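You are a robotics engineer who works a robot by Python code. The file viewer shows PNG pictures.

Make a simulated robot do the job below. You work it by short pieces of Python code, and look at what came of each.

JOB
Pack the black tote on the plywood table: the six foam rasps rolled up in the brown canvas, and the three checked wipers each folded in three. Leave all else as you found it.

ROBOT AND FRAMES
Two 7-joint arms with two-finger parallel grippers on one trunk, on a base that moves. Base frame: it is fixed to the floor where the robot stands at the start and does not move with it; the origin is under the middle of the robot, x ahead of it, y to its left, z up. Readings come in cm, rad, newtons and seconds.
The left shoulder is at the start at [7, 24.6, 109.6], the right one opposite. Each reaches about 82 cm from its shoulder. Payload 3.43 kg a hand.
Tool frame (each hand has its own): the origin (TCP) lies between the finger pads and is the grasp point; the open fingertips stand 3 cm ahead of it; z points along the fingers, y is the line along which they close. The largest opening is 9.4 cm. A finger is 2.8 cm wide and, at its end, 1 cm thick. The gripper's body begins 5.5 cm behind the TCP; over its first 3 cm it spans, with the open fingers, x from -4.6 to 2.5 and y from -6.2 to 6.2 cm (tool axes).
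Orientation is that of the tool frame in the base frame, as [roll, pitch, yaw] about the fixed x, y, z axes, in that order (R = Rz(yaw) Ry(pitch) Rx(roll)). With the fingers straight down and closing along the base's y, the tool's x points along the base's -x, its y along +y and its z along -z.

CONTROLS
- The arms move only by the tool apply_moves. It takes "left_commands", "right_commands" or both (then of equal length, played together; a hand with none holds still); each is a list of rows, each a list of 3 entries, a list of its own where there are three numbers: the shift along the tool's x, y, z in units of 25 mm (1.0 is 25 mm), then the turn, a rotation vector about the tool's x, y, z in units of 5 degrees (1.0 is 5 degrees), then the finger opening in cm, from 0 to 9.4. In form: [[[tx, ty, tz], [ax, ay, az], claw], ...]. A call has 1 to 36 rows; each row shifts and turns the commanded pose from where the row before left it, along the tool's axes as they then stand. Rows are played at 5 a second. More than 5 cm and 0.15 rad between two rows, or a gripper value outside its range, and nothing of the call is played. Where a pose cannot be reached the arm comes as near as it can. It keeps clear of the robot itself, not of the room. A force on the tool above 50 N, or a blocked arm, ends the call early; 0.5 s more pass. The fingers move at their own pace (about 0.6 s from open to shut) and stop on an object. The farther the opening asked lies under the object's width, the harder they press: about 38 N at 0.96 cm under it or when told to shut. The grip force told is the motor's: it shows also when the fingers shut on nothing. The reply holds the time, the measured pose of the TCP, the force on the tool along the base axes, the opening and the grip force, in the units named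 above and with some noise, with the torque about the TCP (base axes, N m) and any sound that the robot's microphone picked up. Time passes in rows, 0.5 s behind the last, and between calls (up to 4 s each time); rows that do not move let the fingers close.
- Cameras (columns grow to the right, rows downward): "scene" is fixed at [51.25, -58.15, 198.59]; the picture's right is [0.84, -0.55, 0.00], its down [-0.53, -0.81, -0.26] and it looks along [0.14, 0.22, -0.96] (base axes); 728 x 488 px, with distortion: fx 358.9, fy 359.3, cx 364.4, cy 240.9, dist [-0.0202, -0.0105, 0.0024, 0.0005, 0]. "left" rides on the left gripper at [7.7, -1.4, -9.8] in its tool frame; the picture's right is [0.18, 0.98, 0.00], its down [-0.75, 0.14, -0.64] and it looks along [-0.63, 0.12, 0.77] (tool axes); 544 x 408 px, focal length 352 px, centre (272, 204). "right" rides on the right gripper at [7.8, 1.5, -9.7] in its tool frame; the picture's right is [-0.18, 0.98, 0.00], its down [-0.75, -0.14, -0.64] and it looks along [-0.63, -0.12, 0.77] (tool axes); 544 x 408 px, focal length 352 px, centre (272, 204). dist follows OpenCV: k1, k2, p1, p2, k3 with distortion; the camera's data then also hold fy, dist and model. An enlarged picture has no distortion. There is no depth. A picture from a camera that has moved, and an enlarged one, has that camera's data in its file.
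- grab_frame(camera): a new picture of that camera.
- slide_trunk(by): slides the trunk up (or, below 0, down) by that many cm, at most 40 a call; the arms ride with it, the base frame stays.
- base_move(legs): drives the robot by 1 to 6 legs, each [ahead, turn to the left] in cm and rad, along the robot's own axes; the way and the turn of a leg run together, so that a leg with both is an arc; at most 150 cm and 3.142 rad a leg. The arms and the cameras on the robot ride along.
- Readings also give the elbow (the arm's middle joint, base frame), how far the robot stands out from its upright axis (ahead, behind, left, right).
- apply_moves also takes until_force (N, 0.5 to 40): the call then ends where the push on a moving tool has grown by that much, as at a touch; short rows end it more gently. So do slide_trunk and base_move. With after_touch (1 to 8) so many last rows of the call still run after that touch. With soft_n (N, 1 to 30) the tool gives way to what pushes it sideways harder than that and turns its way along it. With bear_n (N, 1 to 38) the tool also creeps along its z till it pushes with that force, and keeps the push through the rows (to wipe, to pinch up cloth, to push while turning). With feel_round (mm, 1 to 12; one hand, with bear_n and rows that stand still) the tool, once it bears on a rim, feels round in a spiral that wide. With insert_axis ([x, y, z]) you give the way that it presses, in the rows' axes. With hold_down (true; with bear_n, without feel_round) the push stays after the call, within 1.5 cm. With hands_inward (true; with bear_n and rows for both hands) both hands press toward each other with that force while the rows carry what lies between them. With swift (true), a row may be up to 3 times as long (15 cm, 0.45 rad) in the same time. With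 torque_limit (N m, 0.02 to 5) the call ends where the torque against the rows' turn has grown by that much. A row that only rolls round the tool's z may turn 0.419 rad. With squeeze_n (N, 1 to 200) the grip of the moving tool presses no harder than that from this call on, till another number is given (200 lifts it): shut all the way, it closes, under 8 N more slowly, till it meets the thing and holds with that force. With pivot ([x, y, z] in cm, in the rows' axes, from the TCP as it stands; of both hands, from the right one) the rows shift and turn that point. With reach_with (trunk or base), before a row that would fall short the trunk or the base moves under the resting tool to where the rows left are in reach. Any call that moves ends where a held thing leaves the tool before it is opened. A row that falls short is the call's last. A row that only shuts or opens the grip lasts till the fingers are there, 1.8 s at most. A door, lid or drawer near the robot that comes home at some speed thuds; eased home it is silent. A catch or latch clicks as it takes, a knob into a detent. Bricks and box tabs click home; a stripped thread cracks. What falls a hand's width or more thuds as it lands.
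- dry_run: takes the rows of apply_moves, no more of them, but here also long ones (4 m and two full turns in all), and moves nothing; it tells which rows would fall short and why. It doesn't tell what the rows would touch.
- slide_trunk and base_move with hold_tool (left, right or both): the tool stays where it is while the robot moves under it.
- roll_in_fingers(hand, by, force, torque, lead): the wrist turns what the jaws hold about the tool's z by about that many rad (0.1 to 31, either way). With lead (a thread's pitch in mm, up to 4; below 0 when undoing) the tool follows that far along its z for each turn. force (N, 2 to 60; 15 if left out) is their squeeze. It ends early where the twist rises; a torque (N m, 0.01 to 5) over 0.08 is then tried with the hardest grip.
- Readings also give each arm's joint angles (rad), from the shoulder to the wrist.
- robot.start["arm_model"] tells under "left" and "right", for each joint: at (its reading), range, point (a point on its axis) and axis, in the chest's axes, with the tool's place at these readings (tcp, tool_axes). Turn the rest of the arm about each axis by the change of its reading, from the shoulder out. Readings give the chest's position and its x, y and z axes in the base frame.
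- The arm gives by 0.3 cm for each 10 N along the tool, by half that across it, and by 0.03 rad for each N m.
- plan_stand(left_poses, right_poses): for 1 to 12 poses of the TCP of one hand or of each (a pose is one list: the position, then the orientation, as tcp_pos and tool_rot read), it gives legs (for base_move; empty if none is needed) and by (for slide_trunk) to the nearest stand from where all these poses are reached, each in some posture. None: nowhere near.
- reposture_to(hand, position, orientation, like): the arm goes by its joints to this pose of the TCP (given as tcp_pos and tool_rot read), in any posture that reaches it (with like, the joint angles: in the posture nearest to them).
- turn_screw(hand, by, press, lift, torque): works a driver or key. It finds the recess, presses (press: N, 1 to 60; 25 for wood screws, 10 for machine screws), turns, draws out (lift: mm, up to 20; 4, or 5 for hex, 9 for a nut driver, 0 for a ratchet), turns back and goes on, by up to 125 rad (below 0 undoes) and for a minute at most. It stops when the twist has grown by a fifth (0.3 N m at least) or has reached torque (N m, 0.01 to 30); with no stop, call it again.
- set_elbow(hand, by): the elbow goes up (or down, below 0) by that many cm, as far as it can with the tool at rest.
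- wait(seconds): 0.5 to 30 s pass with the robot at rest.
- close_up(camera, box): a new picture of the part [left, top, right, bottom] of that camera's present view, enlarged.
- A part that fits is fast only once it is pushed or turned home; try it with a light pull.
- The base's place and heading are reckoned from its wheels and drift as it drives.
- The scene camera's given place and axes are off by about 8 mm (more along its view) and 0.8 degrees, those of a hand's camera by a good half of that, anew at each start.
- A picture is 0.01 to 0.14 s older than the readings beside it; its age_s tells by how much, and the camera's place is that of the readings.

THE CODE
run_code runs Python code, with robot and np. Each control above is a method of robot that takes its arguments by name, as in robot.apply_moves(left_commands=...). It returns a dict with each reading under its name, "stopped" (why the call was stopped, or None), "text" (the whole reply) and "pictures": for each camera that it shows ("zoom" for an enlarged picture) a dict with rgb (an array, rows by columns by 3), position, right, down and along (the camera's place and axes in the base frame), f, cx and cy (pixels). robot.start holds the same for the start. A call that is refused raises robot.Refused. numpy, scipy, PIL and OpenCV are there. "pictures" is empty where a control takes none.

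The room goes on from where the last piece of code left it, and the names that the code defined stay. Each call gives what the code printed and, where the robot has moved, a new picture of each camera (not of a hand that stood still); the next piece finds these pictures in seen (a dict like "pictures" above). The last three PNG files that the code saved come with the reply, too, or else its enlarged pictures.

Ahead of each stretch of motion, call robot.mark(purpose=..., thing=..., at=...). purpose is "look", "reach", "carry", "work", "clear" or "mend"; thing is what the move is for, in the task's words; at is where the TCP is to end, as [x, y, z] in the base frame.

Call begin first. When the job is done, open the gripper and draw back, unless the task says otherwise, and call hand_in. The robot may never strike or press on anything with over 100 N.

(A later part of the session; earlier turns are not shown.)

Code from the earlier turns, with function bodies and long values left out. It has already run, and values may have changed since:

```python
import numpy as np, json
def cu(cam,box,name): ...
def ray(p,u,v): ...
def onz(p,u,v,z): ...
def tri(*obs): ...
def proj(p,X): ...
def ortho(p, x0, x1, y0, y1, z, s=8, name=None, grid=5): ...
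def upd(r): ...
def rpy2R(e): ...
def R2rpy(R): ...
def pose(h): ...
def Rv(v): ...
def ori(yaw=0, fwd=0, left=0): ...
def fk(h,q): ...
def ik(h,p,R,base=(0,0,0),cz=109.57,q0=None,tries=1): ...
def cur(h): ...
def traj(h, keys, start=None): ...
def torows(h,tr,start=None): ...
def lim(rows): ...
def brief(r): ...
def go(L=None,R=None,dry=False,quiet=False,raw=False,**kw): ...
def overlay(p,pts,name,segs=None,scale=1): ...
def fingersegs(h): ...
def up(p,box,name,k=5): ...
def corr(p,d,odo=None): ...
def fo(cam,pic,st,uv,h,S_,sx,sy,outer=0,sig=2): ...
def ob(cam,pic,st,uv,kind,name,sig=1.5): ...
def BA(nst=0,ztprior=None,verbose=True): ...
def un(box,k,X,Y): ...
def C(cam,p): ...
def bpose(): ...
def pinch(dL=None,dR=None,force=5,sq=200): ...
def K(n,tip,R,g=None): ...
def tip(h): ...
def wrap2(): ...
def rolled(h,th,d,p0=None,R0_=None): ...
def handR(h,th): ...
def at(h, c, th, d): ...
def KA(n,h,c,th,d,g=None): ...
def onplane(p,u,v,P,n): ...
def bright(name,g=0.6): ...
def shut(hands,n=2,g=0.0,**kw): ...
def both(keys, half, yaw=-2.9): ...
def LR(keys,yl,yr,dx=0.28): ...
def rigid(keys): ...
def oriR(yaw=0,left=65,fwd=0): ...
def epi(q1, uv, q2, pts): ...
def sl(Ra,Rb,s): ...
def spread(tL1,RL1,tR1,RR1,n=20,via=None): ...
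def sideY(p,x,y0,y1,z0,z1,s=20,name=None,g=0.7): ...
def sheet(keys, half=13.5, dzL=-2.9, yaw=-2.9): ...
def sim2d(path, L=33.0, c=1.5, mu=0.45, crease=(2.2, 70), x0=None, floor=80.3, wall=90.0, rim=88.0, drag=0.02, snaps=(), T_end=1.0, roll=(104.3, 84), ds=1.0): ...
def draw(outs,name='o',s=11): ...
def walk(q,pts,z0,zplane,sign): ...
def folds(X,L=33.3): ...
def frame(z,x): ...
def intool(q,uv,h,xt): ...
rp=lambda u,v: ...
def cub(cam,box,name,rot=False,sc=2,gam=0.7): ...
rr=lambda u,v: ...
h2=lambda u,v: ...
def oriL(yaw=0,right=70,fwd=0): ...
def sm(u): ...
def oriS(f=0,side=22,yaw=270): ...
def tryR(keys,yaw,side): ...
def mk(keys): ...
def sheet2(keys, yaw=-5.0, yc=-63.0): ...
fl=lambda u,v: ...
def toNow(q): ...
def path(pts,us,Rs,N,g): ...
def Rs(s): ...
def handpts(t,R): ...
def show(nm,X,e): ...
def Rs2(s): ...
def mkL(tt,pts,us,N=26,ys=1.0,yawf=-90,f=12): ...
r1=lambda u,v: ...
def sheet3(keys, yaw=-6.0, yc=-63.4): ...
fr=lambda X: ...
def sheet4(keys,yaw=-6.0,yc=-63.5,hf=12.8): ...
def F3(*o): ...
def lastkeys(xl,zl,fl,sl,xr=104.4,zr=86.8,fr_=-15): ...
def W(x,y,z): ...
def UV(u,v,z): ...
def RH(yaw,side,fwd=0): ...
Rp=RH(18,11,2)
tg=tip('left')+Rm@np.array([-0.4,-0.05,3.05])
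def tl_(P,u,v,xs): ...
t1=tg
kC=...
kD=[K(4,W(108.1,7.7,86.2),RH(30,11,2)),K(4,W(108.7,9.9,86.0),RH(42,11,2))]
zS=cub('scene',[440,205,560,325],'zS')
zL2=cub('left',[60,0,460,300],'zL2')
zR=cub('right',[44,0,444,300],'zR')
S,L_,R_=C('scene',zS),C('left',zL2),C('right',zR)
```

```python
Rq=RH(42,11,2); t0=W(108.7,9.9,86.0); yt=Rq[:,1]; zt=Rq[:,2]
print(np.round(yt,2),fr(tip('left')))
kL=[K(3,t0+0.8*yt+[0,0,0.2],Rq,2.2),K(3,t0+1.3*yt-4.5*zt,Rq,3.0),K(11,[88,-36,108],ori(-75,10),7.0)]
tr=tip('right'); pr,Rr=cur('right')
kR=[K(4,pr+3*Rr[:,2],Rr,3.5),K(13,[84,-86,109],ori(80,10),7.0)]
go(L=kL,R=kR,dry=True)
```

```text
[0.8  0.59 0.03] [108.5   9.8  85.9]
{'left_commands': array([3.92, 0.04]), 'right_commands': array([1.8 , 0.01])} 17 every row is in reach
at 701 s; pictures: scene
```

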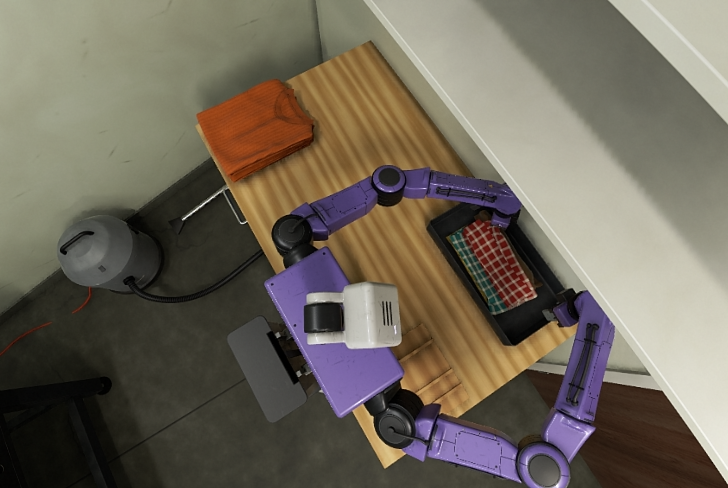

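```python
robot.mark(purpose='clear',thing='black tote',at=[87.5,-36,111])
r=go(L=kL,R=kR)
zS=cub('scene',[420,195,590,355],'zS'); zS2=cub('scene',[440,205,560,325],'zS2')
```

```text
t 705.2 stopped: None
  left [86.99, -36.09, 110.65] [2.957, 0.045, 1.829] F [-0.3, -0.4, 0.2] w 7.03 0.1 q [1.993, 0.944, 1.698, 2.014, -0.496, -2.26, 0.639]
  right [83.21, -85.95, 112.06] [-2.967, 0.033, -1.74] F [0.6, 0.6, -0.6] w 6.98 0.0 q [2.496, 1.297, 1.22, 2.058, -0.398, -2.265, 0.162]
  ["left joints allow a turn about the tool's z of: [4.014, -2.967]", "right joints allow a turn about the tool's z of: [2.967, -3.665]"]
zS (485, 728, 3)
zS2 (485, 728, 3)
at 705 s; pictures: scene, right, left, zS.png, zS2.png
```

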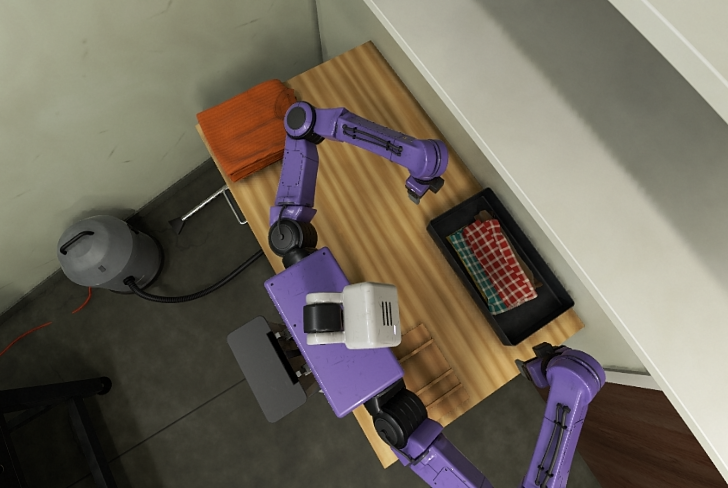

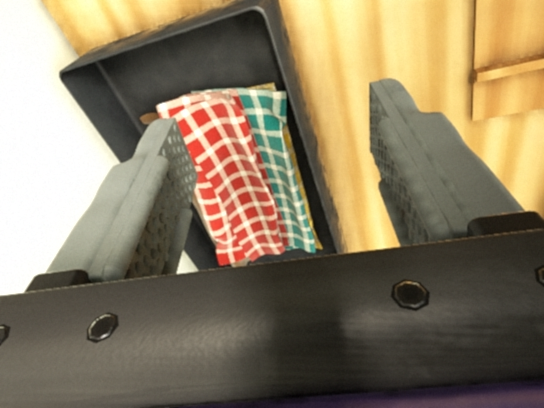

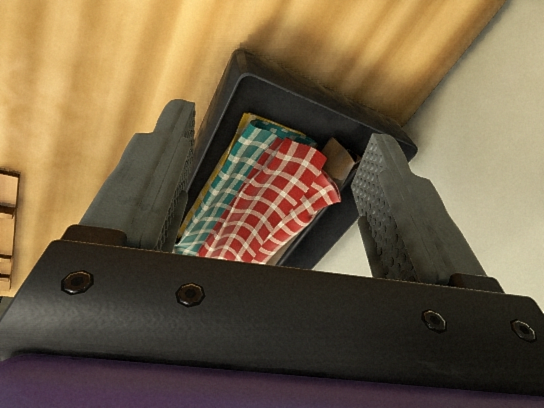

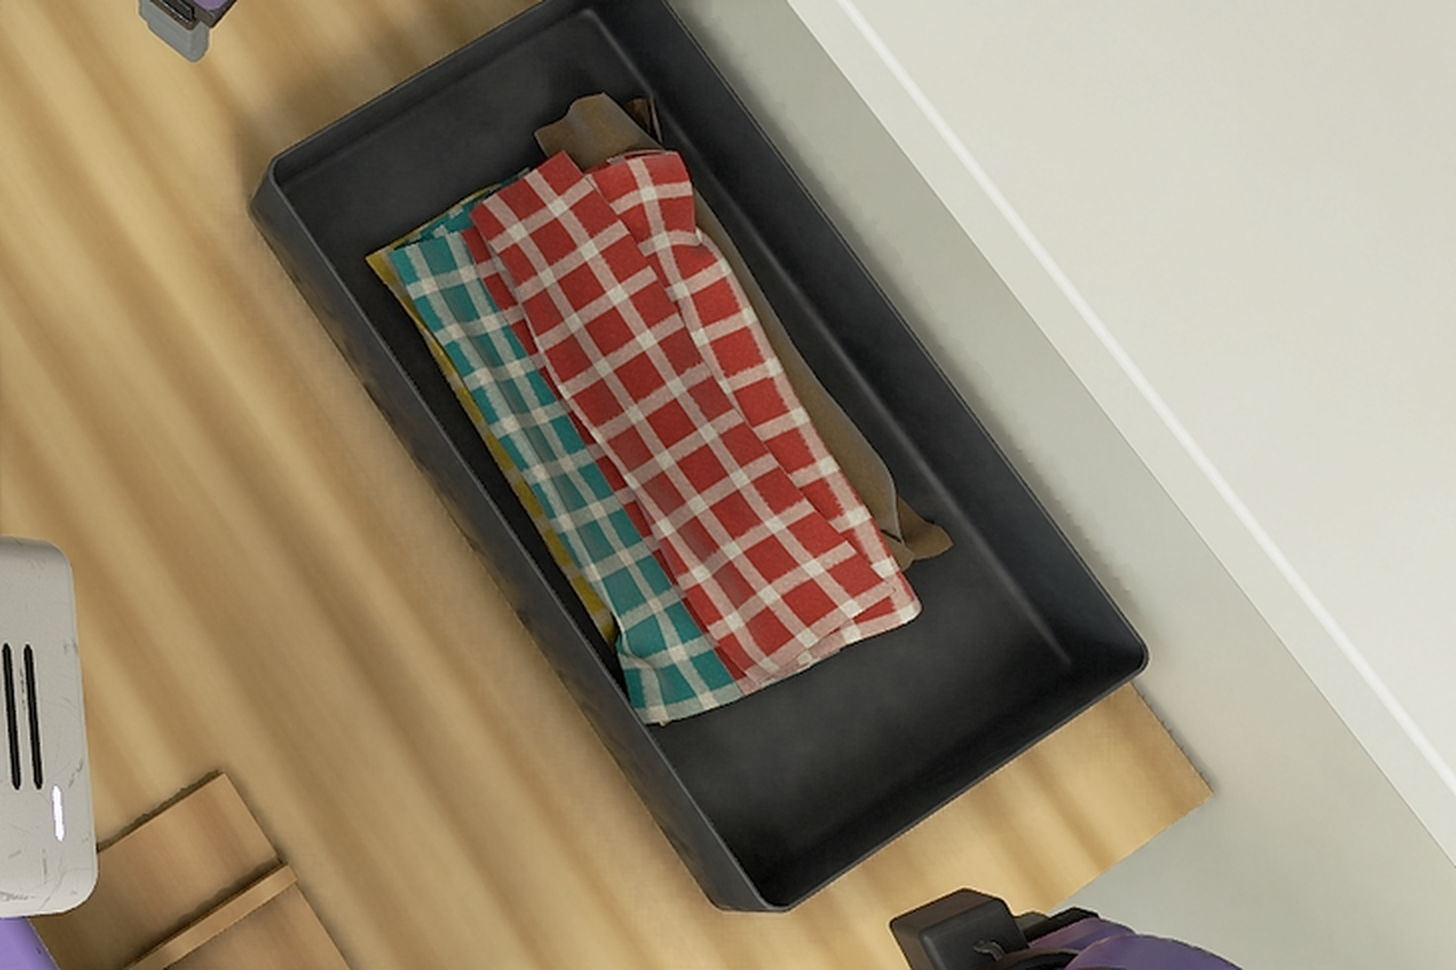

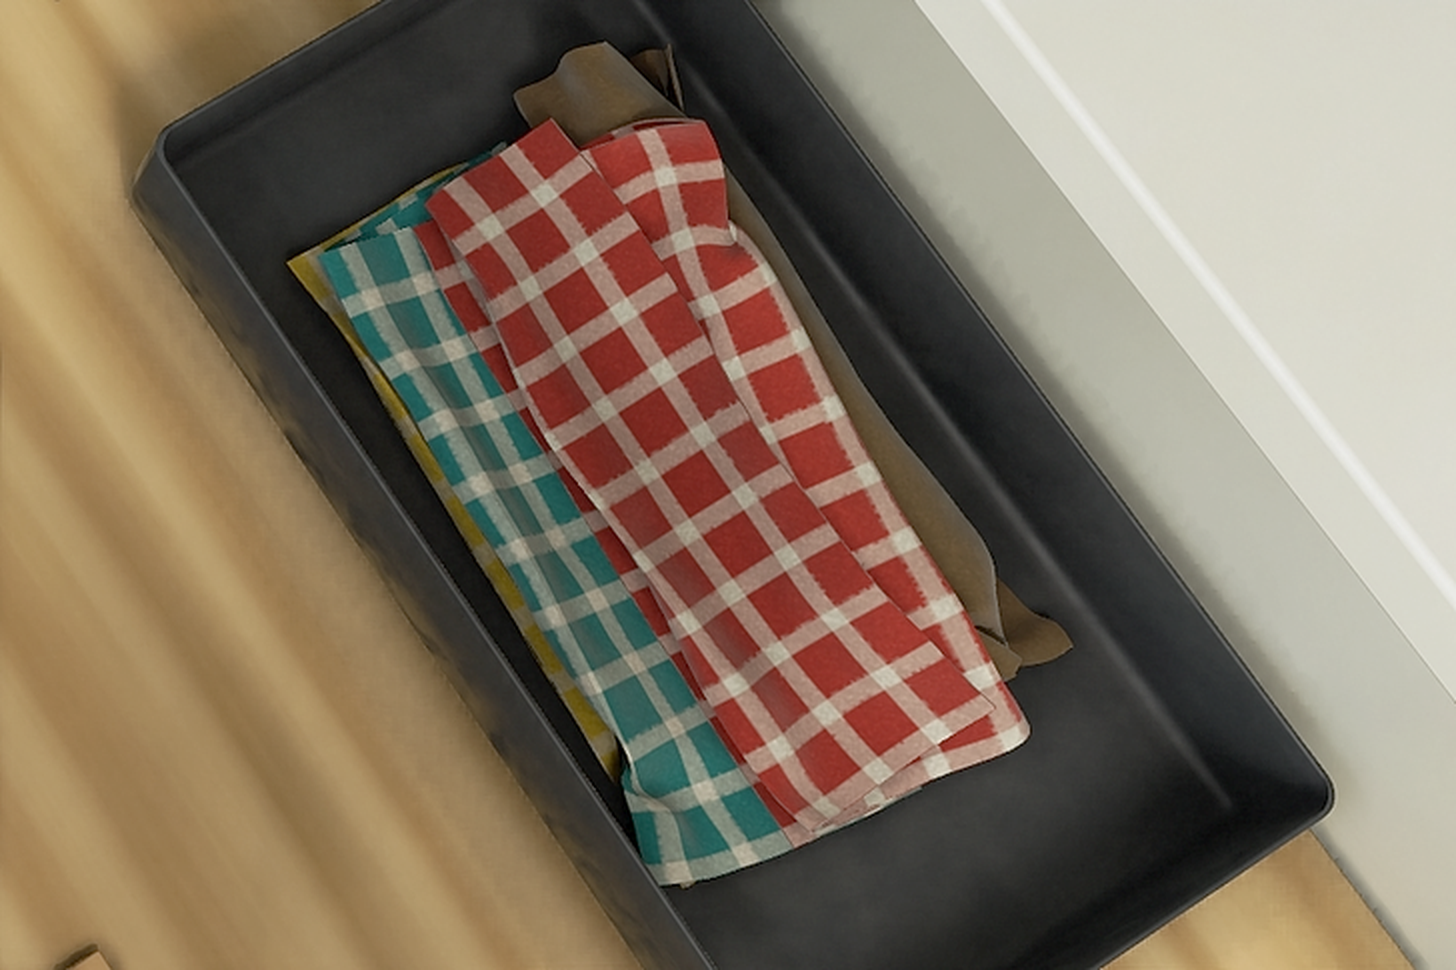

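```python
zL=cub('left',[200,100,360,230],'zL',gam=0.8); zR=cub('right',[150,80,320,270],'zR',gam=1.1); zS3=cub('scene',[460,210,530,270],'zS3')
```

```text
zL (408, 544, 3)
zR (408, 544, 3)
zS3 (485, 728, 3)
at 705 s; pictures: zL.png, zR.png, zS3.png
```

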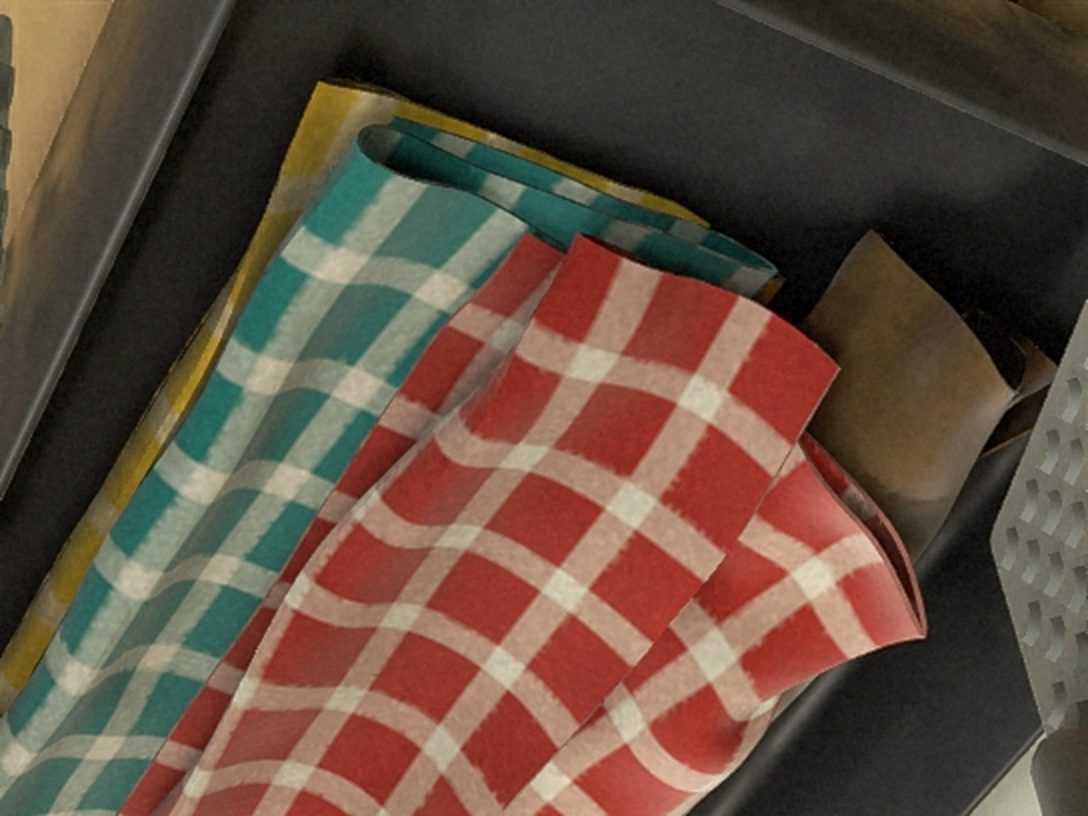

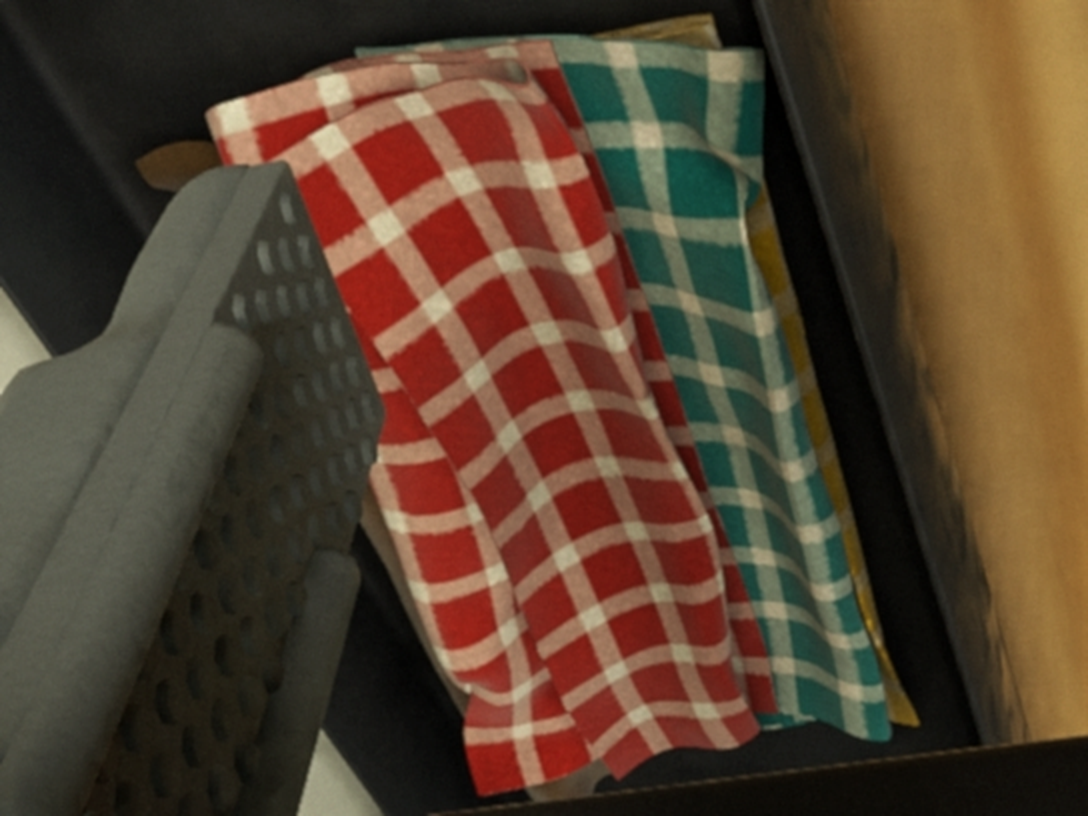

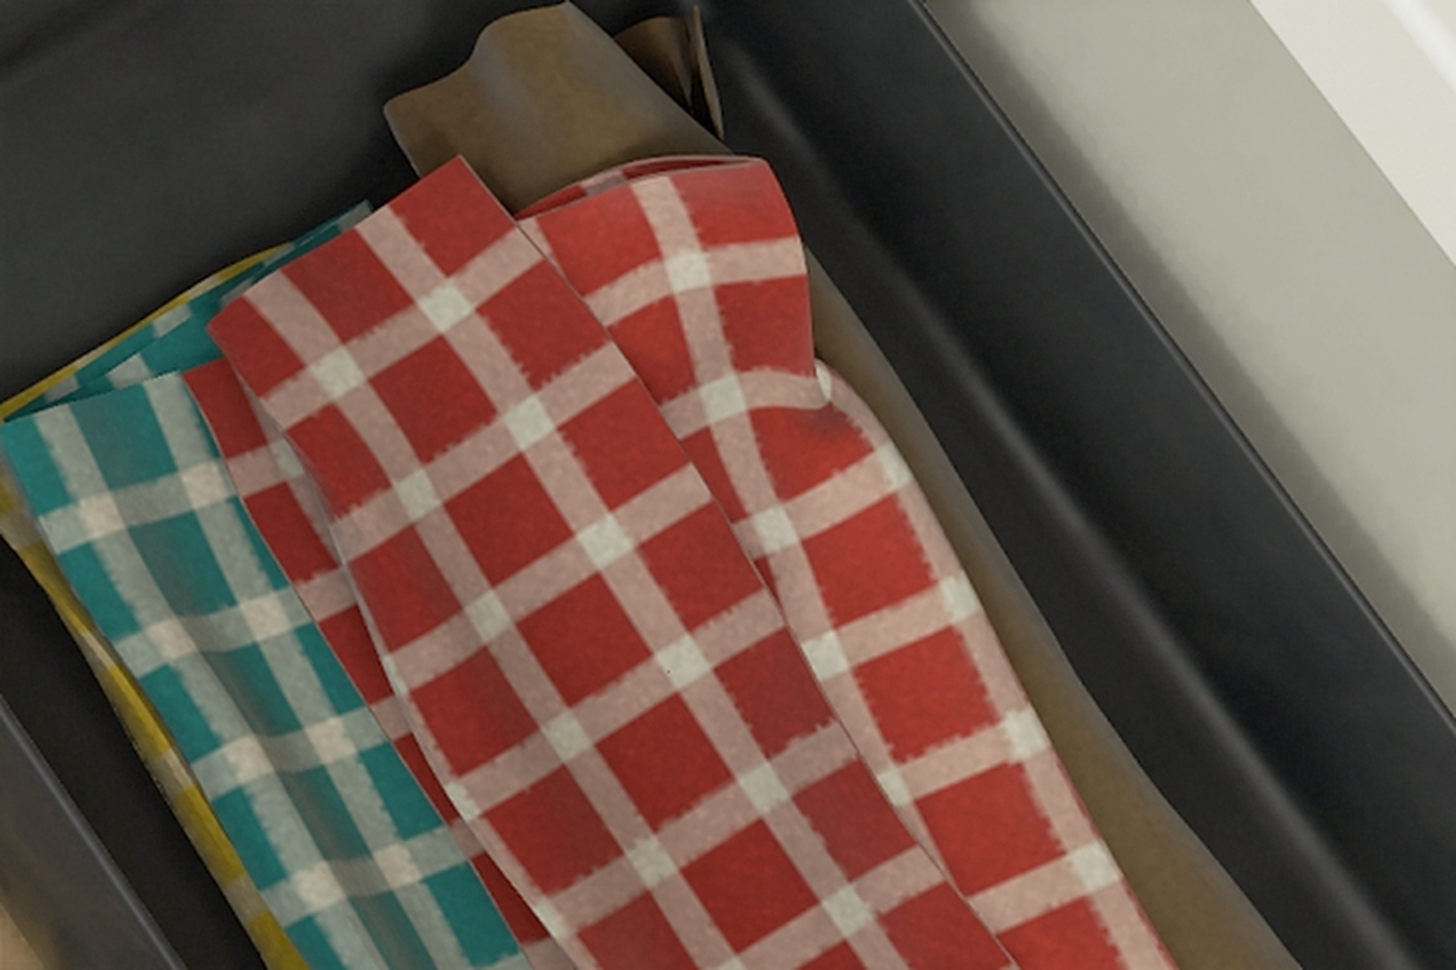

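```python
S3,L_,R_=C('scene',zS3),C('left',zL),C('right',zR)
pts=(('top corner',(460,155),(839,369),(618,779)),('top left edge s30',(373,215),(755,303),(660,750)),('top left edge s27',(260,283),(642,266),None),('nearfold L',(208,327),(580,234),(760,732)),('free L',(185,373),(529,234),(777,712)),
('top s30 r10',(447,302),(700,395),(640,717)),('top s27 r10',(337,372),(592,362),(707,710)),('top s30 r9',(528,422),(628,503),(616,672)),('top s27 r9',(416,491),(524,458),(683,654)),('top s30 r8',(604,543),(563,591),(594,618)),('top s30 r7',(686,660),(505,668),(567,559)),('top s30 r6',(764,788),(442,748),(540,497)),
('top edge r10',(530,243),(785,462),(595,750)),('top edge r9',(622,358),(715,568),(565,703)),('top edge r8',(701,483),(643,654),(541,650)),('top edge r7',(778,612),(573,735),(517,600)),
('far corner L',(768,160),(926,637),(478,797)),('2nd s16 edge',(655,180),(876,548),(533,783)),('2nd s16 r10',(687,270),(815,578),(523,732)),('2nd s16 r9',(722,397),(710,655),(520,693)),('2nd s16 r8',(772,527),(623,715),(510,631)),
('canvas near corner',(385,103),(873,231),None),('canvas ridge',(567,2),(1010,392),None),('teal far corner',(367,200),(778,272),None))
for n,a,b,c in pts:
    o=[(S3,*h2(*a)),(L_,*h2(*b))]+([(R_,*h2(*c))] if c else [])
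    print(n,F3(*o))
```

```text
top corner ([104.8, 14.3, 84.1], [0.23, 0.12, 0.14])
top left edge s30 ([103.1, 14.4, 82.7], [0.21, 0.18, 0.1])
top left edge s27 ([100.4, 14.4, 82.4], [0.09, 0.09])
nearfold L ([98.9, 14.5, 82.3], [0.25, 0.16, 0.12])
free L ([98.1, 13.9, 81.8], [0.21, 0.11, 0.12])
top s30 r10 ([103.3, 12.1, 82.9], [0.26, 0.18, 0.12])
top s27 r10 ([100.5, 12.1, 83.0], [0.22, 0.11, 0.14])
top s30 r9 ([103.3, 9.1, 83.2], [0.21, 0.14, 0.11])
top s27 r9 ([100.7, 9.2, 82.7], [0.19, 0.08, 0.13])
top s30 r8 ([103.4, 6.2, 83.1], [0.2, 0.09, 0.15])
top s30 r7 ([103.7, 3.3, 82.9], [0.23, 0.09, 0.18])
top s30 r6 ([103.7, 0.4, 82.8], [0.2, 0.09, 0.17])
top edge r10 ([105.0, 12.0, 84.5], [0.19, 0.1, 0.12])
top edge r9 ([105.2, 9.0, 84.6], [0.18, 0.07, 0.13])
top edge r8 ([105.3, 6.1, 84.6], [0.2, 0.09, 0.16])
top edge r7 ([105.1, 3.2, 84.7], [0.29, 0.17, 0.19])
far corner L ([108.8, 10.6, 87.4], [0.23, 0.14, 0.14])
2nd s16 edge ([107.1, 11.6, 86.2], [0.25, 0.14, 0.15])
2nd s16 r10 ([107.2, 9.8, 85.1], [0.21, 0.1, 0.14])
2nd s16 r9 ([106.2, 7.2, 85.5], [0.18, 0.14, 0.1])
2nd s16 r8 ([105.8, 4.5, 85.0], [0.21, 0.12, 0.11])
canvas near corner ([105.5, 16.2, 81.0], [0.14, 0.14])
canvas ridge ([108.4, 15.5, 84.6], [0.17, 0.17])
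teal far corner ([104.0, 14.7, 81.3], [0.07, 0.07])
at 705 s; pictures: none, as the robot has not moved
```

```python
for n,a,b in (('1st edge emerges',(517,217),(803,432)),('2nd edge emerges',(522,221),(799,443)),('1st s10 edge',(600,181),(856,494)),('2nd s18 edge',(540,217),(805,455))):
    print(n,F3((S3,*h2(*a)),(L_,*h2(*b))))
# canvas near contour: scene points against left-cam contour
cl=np.array([(873,231),(850,257),(828,290),(805,325)],float)
for a in ((398,135),(410,160),(420,178)):
    best=None
    for i in range(len(cl)-1):
        for s in np.linspace(0,1.5 if i==2 else 1,31):
            b=cl[i]+s*(cl[i+1]-cl[i]); X,e=tri((S3,*h2(*a)),(L_,*h2(*b)))
            if best is None or abs(e[0]-0.14)<best[0]: best=(abs(e[0]-0.14),fr(X),e,b)
    print(a,best[1:])
Rc=RH(0,0,9); c0=W(104.4,14.65,83.05)
pre=c0-3.2*Rc[:,2]
kA=[K(7,W(101,17,96),RH(3,0,9),2.3),K(4,pre,Rc,2.3)]
go(L=kA+[K(4,c0,Rc),K(4,W(104.3,14.6,87.8),RH(0,0,0)),K(5,W(106.9,14.4,86.2),RH(-5,3,-4))],dry=True)
```

```text
1st edge emerges ([105.5, 12.5, 83.6], [0.08, 0.08])
2nd edge emerges ([105.4, 12.3, 83.9], [0.08, 0.08])
1st s10 edge ([106.9, 12.1, 84.8], [0.11, 0.11])
2nd s18 edge ([105.7, 12.2, 84.0], [0.12, 0.12])
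(398, 135) (array([105.2,  15.5,  81.4]), [0.14, 0.14], array([844.87, 264.7 ]))
(410, 160) (array([106.4,  15.2,  79.2]), [0.14, 0.14], array([866.1, 238.8]))
(420, 178) (array([106.4,  14.7,  79.2]), [0.14, 0.14], array([853.07, 253.53]))
{'left_commands': array([3.71, 0.04])} 24 every row is in reach
at 705 s; pictures: scene
```

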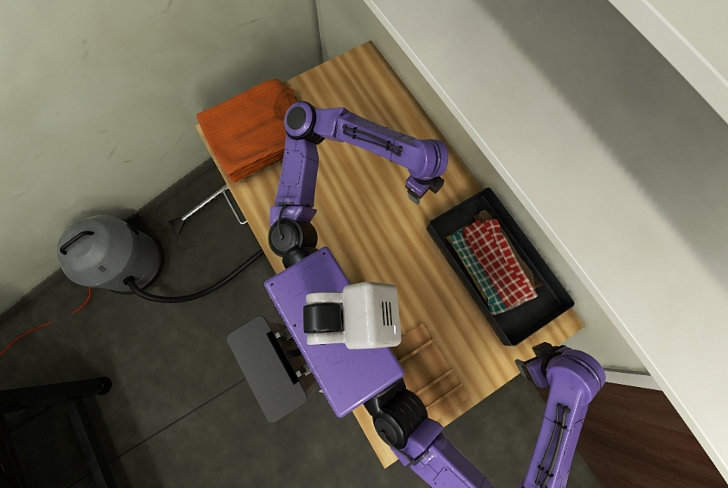

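```python
robot.mark(purpose='mend',thing="red checked wiper's short top flap",at=list(np.round(c0-3*Rc[:,2],1)))
r=go(L=kA)
zL2=cub('left',[150,10,400,200],'zL2'); print(fr(tip('left')))
```

```text
t 708.0 stopped: None
  left [104.7, -48.59, 89.07] [2.972, -0.007, 1.466] F [-0.4, -0.3, 1.0] w 2.29 0.0 q [1.396, 0.323, 1.778, 1.248, -1.304, -1.881, -0.155]
  right [83.2, -85.97, 112.06] [-2.967, 0.033, -1.74] F [-0.6, 0.5, -0.7] w 6.98 0.1 q [2.498, 1.295, 1.22, 2.054, -0.396, -2.267, 0.164]
  ["left joints allow a turn about the tool's z of: [2.793, -4.014]"]
zL2 (408, 544, 3)
[103.7  14.7  86.1]
at 708 s; pictures: scene, left, zL2.png
```

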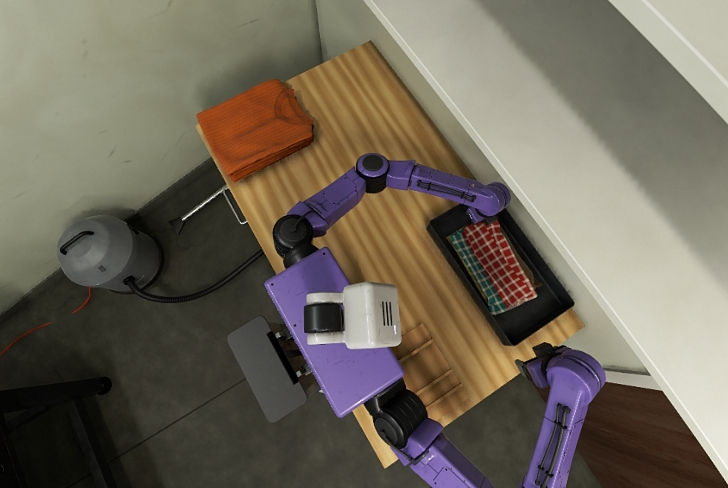

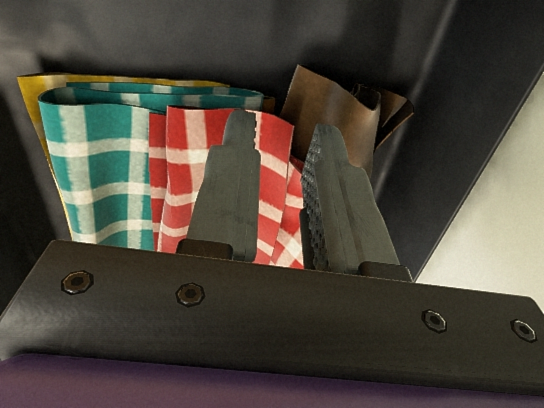

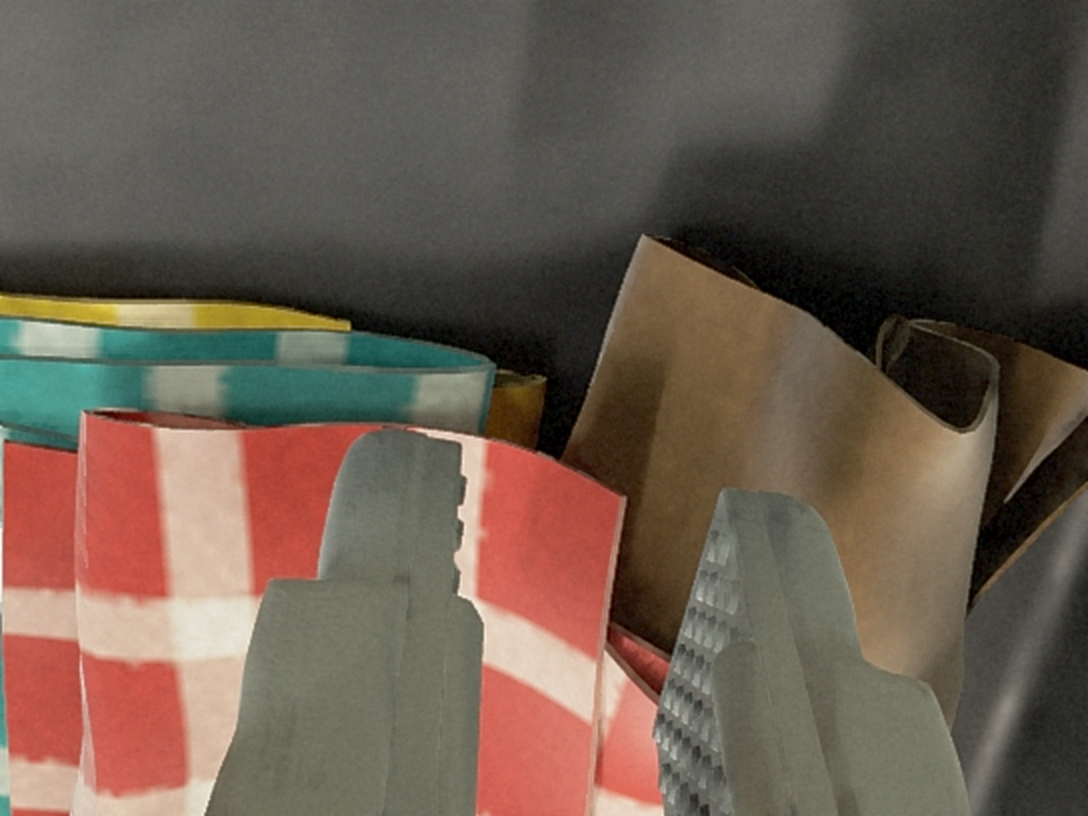

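```python
L5=C('left',zL2); p,Rm=pose('left'); t0=tip('left')
for n,a,b,c in (('top corner',(460,155),(839,369),(627,497)),('edge s30 far',(388,205),(772,311),(487,440)),('edge s27 far',(277,272),(662,271),(245,428)),('nearfold',(208,327),(580,234),(84,411)),('canvas corner',(385,103),(873,231),(644,235)),('canvas ridge',(567,2),(1010,392),(968,430)),('edge r10',(540,258),(772,476),(594,722))):
    X,e=tri((S3,*h2(*a)),(L_,*h2(*b)),(L5,*h2(*c))); print(n,fr(X),e,np.round(Rm.T@(X-t0),2))
print('1st edge',tl_(L5,*h2(612,626),(-1.6,-2.0,-2.3)),'2nd edge',tl_(L5,*h2(608,650),(-1.6,-2.0,-2.3)))
print('corner ray',tl_(L5,*h2(627,497),(-0.6,-0.3,0)))
```

```text
top corner [105.1  14.3  83.6] [0.18, 0.07, 0.22] [-0.3   0.94  2.71]
edge s30 far [103.6  14.4  82.4] [0.22, 0.02, 0.23] [-0.35 -0.67  3.67]
edge s27 far [100.8  14.5  82.4] [0.18, 0.04, 0.2] [-0.51 -3.46  3.17]
nearfold [99.  14.4 81.9] [0.23, 0.05, 0.22] [-0.78 -5.28  3.4 ]
canvas corner [105.3  16.3  81.1] [0.26, 0.08, 0.24] [1.78 0.79 5.24]
canvas ridge [108.4  15.5  84.5] [0.26, 0.14, 0.24] [1.33 4.35 2.41]
edge r10 [105.1  11.5  84.1] [0.14, 0.06, 0.17] [-3.05  1.11  2.23]
1st edge [[-1.6, 0.88, 2.29], [-2.0, 1.0, 2.95], [-2.3, 1.08, 3.44]] 2nd edge [[-1.6, 0.81, 1.76], [-2.0, 0.92, 2.39], [-2.3, 1.01, 2.87]]
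corner ray [[-0.6, 0.89, 3.6], [-0.3, 0.79, 2.99], [0.0, 0.69, 2.39]]
at 708 s; pictures: none, as the robot has not moved
```

```python
tg=t0+Rm@np.array([-0.15,0.12,3.6])
r=go(L=[K(4,tg,Rc,2.65)])
zL2=cub('left',[150,10,400,200],'zL2'); print(fr(tip('left')))
```

```text
t 709.2 stopped: None
  left [105.31, -48.82, 85.47] [2.977, 0.0, 1.466] F [-0.3, -0.4, 1.2] w 2.69 0.0 q [1.339, 0.295, 1.773, 1.189, -1.381, -1.803, -0.22]
  right [83.23, -85.97, 112.05] [-2.969, 0.033, -1.74] F [-0.4, 0.5, -0.4] w 6.98 0.0 q [2.498, 1.295, 1.22, 2.054, -0.394, -2.269, 0.164]
  ["left joints allow a turn about the tool's z of: [2.793, -3.316]"]
zL2 (408, 544, 3)
[104.3  14.4  82.5]
at 709 s; pictures: scene, left, zL2.png
```

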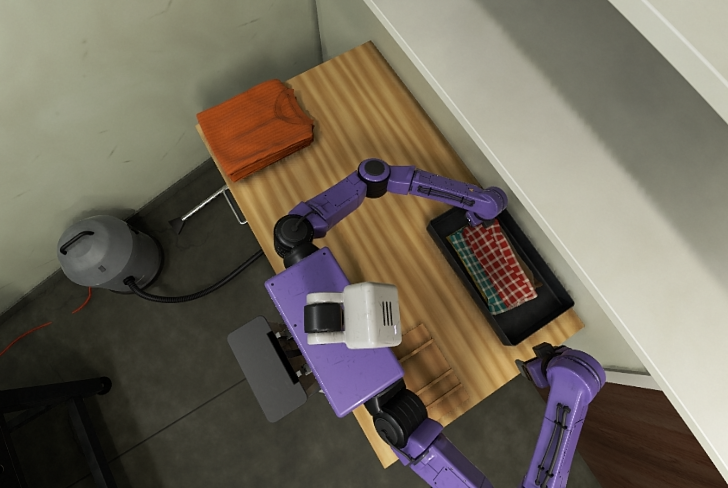

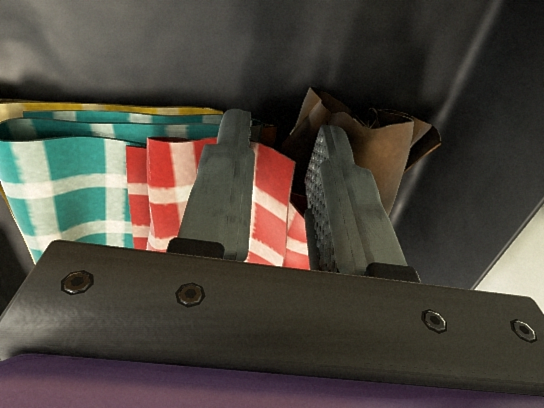

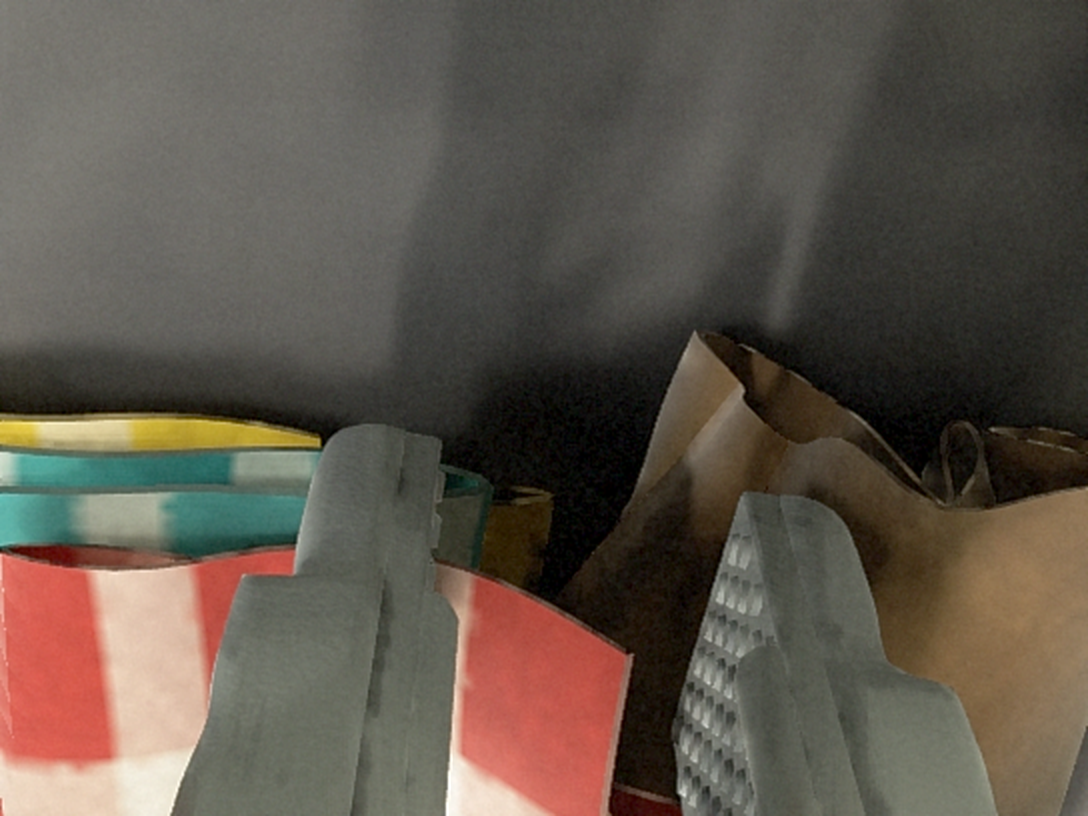

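```python
L6=C('left',zL2); p,Rm=pose('left'); t0=tip('left')
print('corner',tl_(L6,*h2(634,655),(-0.4,-0.15,0.1)))
X,e=tri((L5,*h2(627,497)),(L6,*h2(634,655)),(L_,*h2(839,369))); print(fr(X),e,np.round(Rm.T@(X-t0),2))
print('s30 far',tl_(L6,*h2(474,572),(-0.4,-0.15,0.1)))
print('canvas near edge',tl_(L6,*h2(565,595),(-1.4,-1.0,-0.5)))
```

```text
corner [[-0.4, 0.75, -0.18], [-0.15, 0.67, -0.57], [0.1, 0.59, -0.97]]
[104.7  14.6  83.9] [0.06, 0.17, 0.19] [ 0.18  0.64 -1.33]
s30 far [[-0.4, -0.89, 0.91], [-0.15, -0.92, 0.47], [0.1, -0.95, 0.04]]
canvas near edge [[-1.4, 0.3, 2.46], [-1.0, 0.2, 1.77], [-0.5, 0.09, 0.92]]
at 709 s; pictures: none, as the robot has not moved
```

```python
kC=[K(1,tg+Rc@np.array([0,-0.45,0.0]),Rc,1.8),K(1,tg+Rc@np.array([0,-0.9,0.0]),Rc,0.0),K(2,tg+Rc@np.array([0,-1.0,0.0]),Rc,0.0)]
r=go(L=kC)
zL2=cub('left',[150,10,400,200],'zL2'); print(fr(tip('left')))
```

```text
t 710.3 stopped: None
  left [104.27, -48.71, 85.26] [2.976, 0.0, 1.466] F [0.3, -0.2, 0.8] w 0.19 25.5 q [1.335, 0.328, 1.759, 1.253, -1.377, -1.801, -0.185]
  right [83.22, -85.97, 112.04] [-2.969, 0.033, -1.74] F [-0.3, 0.5, -0.5] w 6.98 0.0 q [2.498, 1.295, 1.22, 2.054, -0.394, -2.269, 0.164]
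  ["left joints allow a turn about the tool's z of: [2.793, -3.142]"]
zL2 (408, 544, 3)
[103.2  14.6  82.3]
at 710 s; pictures: scene, left, zL2.png
```

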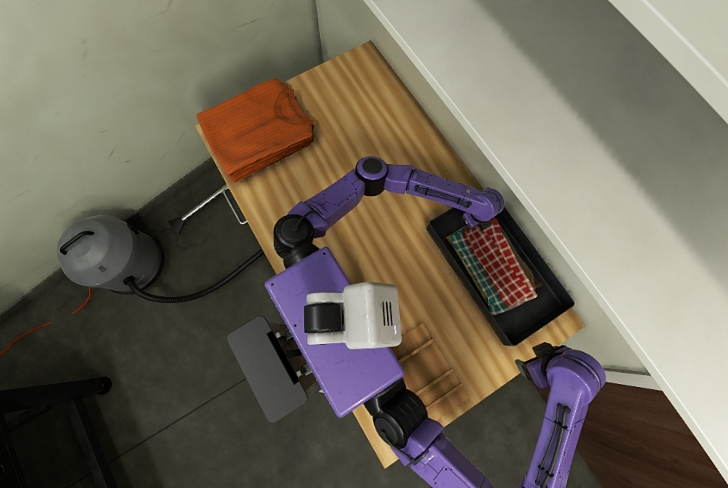

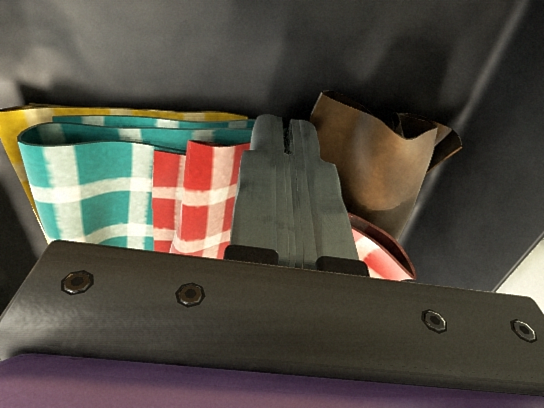

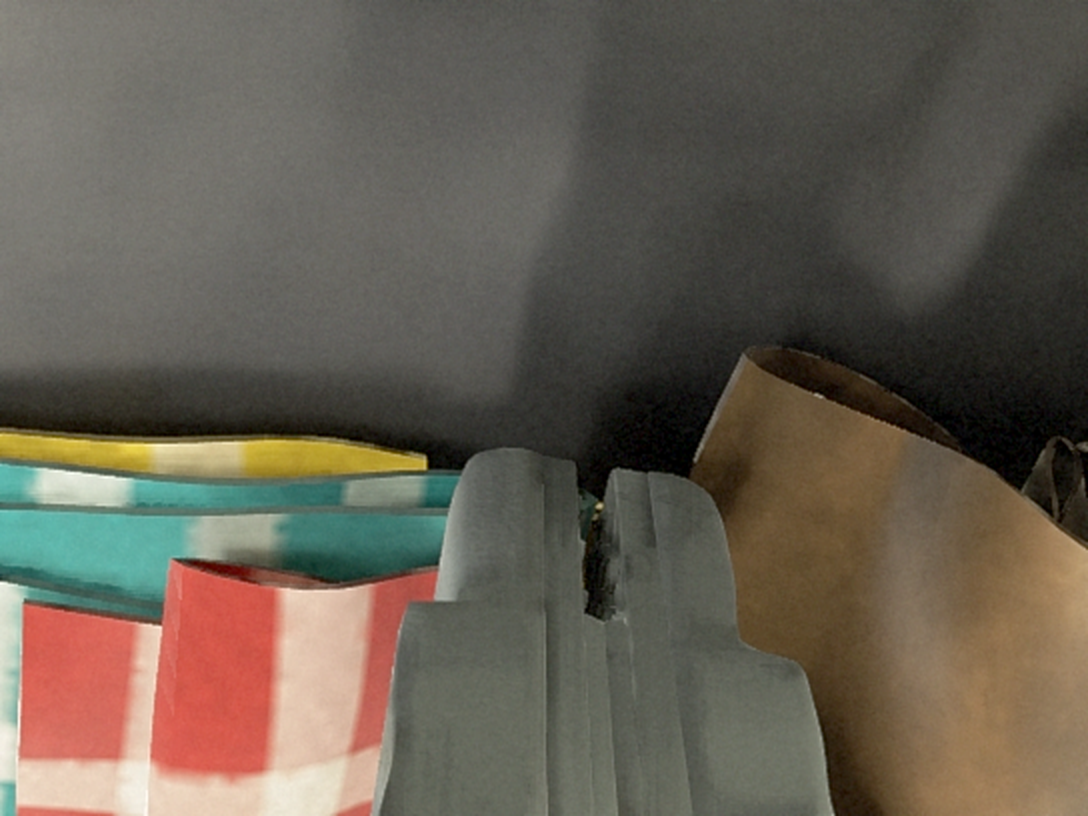

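```python
robot.mark(purpose='mend',thing="red checked wiper's short top flap",at=list(np.round(W(107,14.3,89.2),1)))
r=go(L=[K(3,W(103.4,14.6,85.4),RH(0,0,3)),K(3,W(104.6,14.5,87.3),RH(-2,0,-3))])
zS2=cub('scene',[440,205,560,325],'zS2'); zL2=cub('left',[60,0,460,300],'zL2'); print(fr(tip('left')))
```

```text
t 712.1 stopped: None
  left [106.05, -48.88, 90.21] [-3.103, -0.004, 1.435] F [-0.5, -0.6, 0.9] w 0.19 25.5 q [1.456, 0.133, 1.796, 0.857, -1.072, -2.079, -0.274]
  right [83.22, -85.98, 112.04] [-2.967, 0.033, -1.74] F [-0.3, 0.3, -0.5] w 6.98 0.1 q [2.498, 1.297, 1.22, 2.056, -0.398, -2.265, 0.164]
  ["left joints allow a turn about the tool's z of: [2.793, -3.491]"]
zS2 (485, 728, 3)
zL2 (408, 544, 3)
[104.4  14.5  87.2]
at 712 s; pictures: scene, left, zS2.png, zL2.png
```

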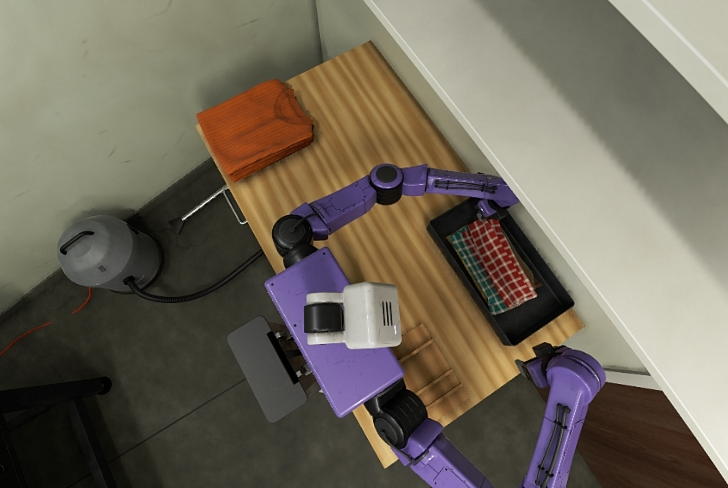

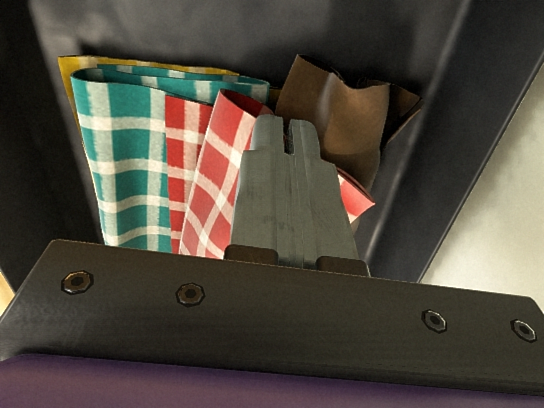

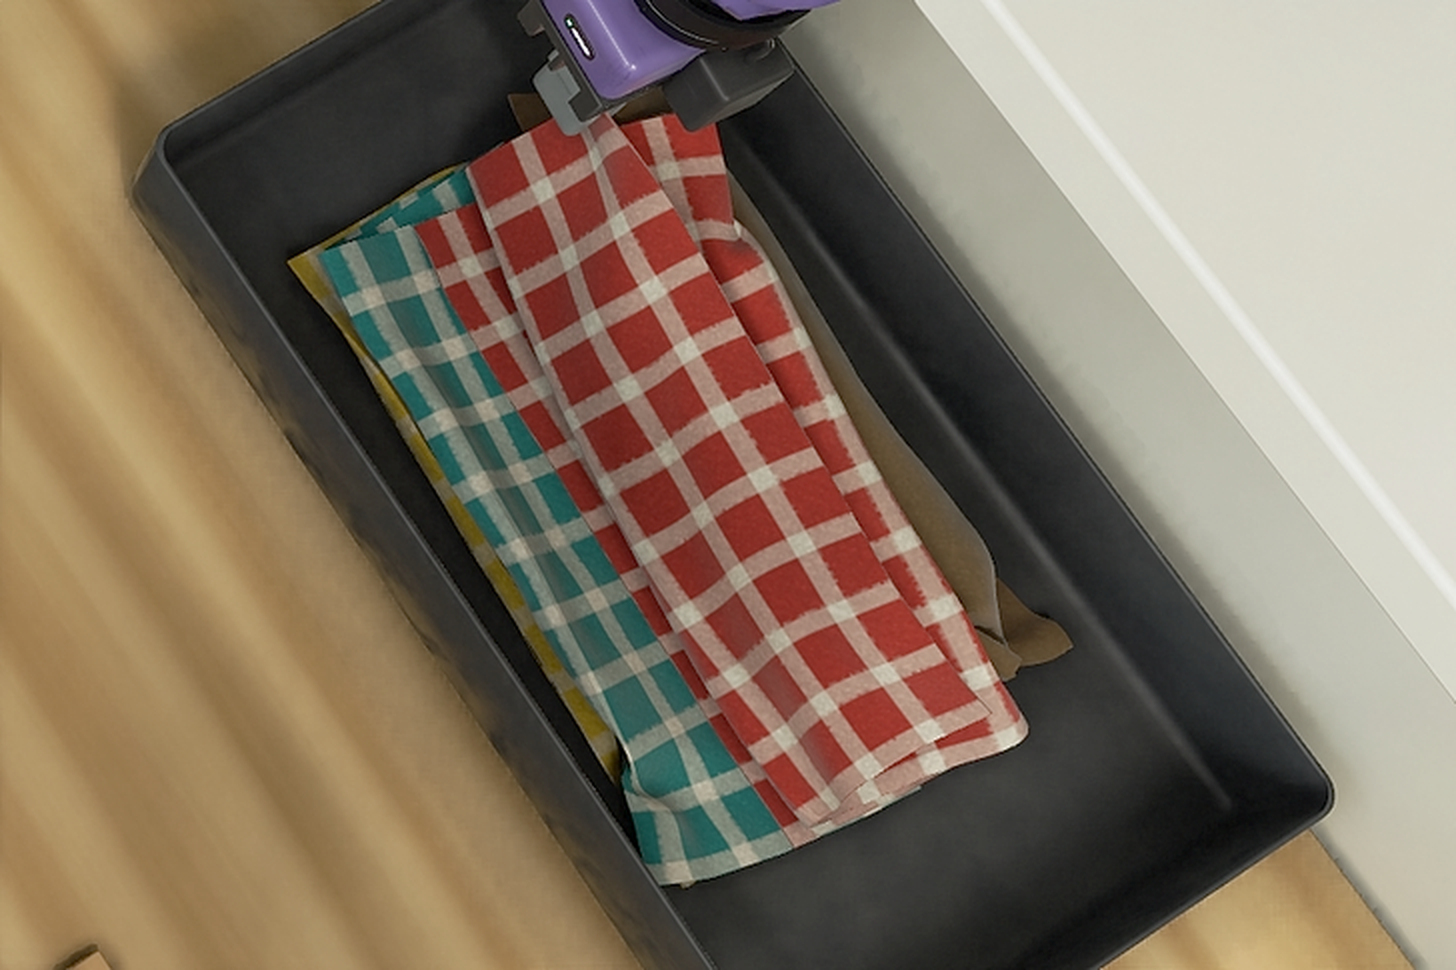

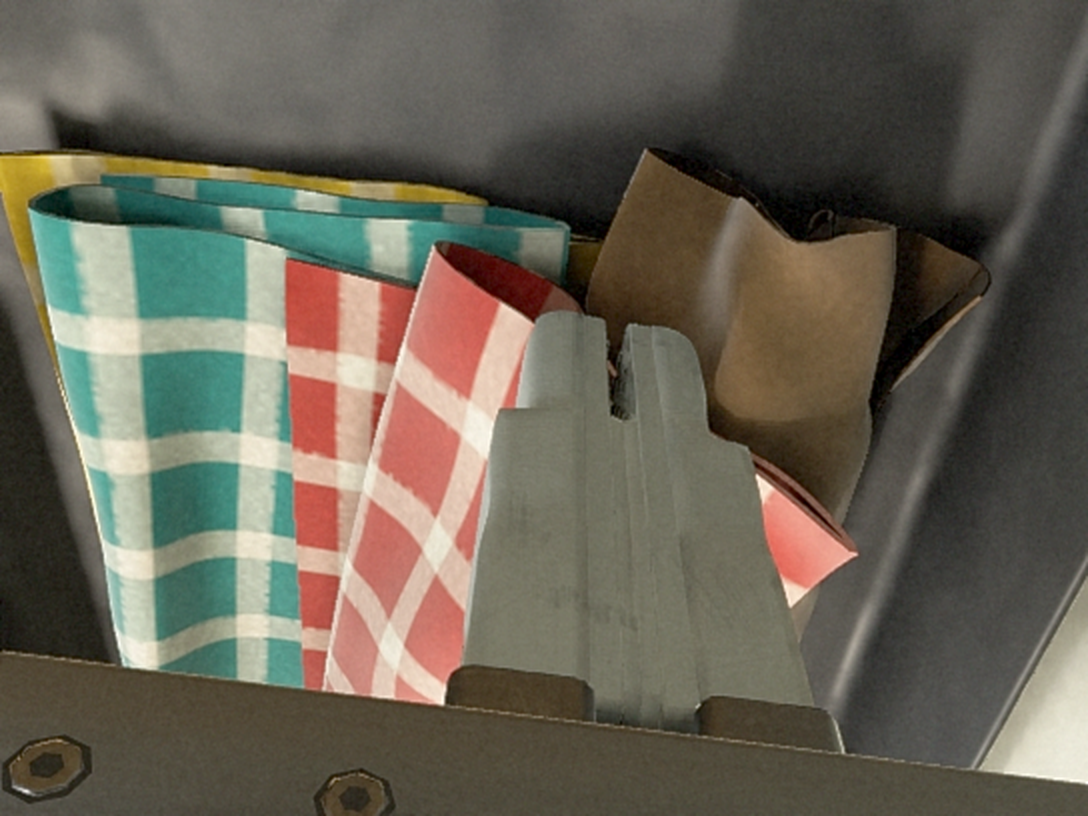

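```python
Rf=RH(-3,3,-4); e0=W(106.7,14.3,85.9)
kLay=[K(4,e0,Rf)]
kOut=[K(3,e0+0.7*Rf[:,1]+[0,0,0.2],Rf,2.2),K(3,e0+1.1*Rf[:,1]-4.5*Rf[:,2],RH(-3,3,0),3.0),K(11,[88,-36,108],ori(-85,10),7.0)]
go(L=kLay+kOut,dry=True)
```

```text
{'left_commands': array([3.82, 0.03])} 21 every row is in reach
at 712 s; pictures: scene
```

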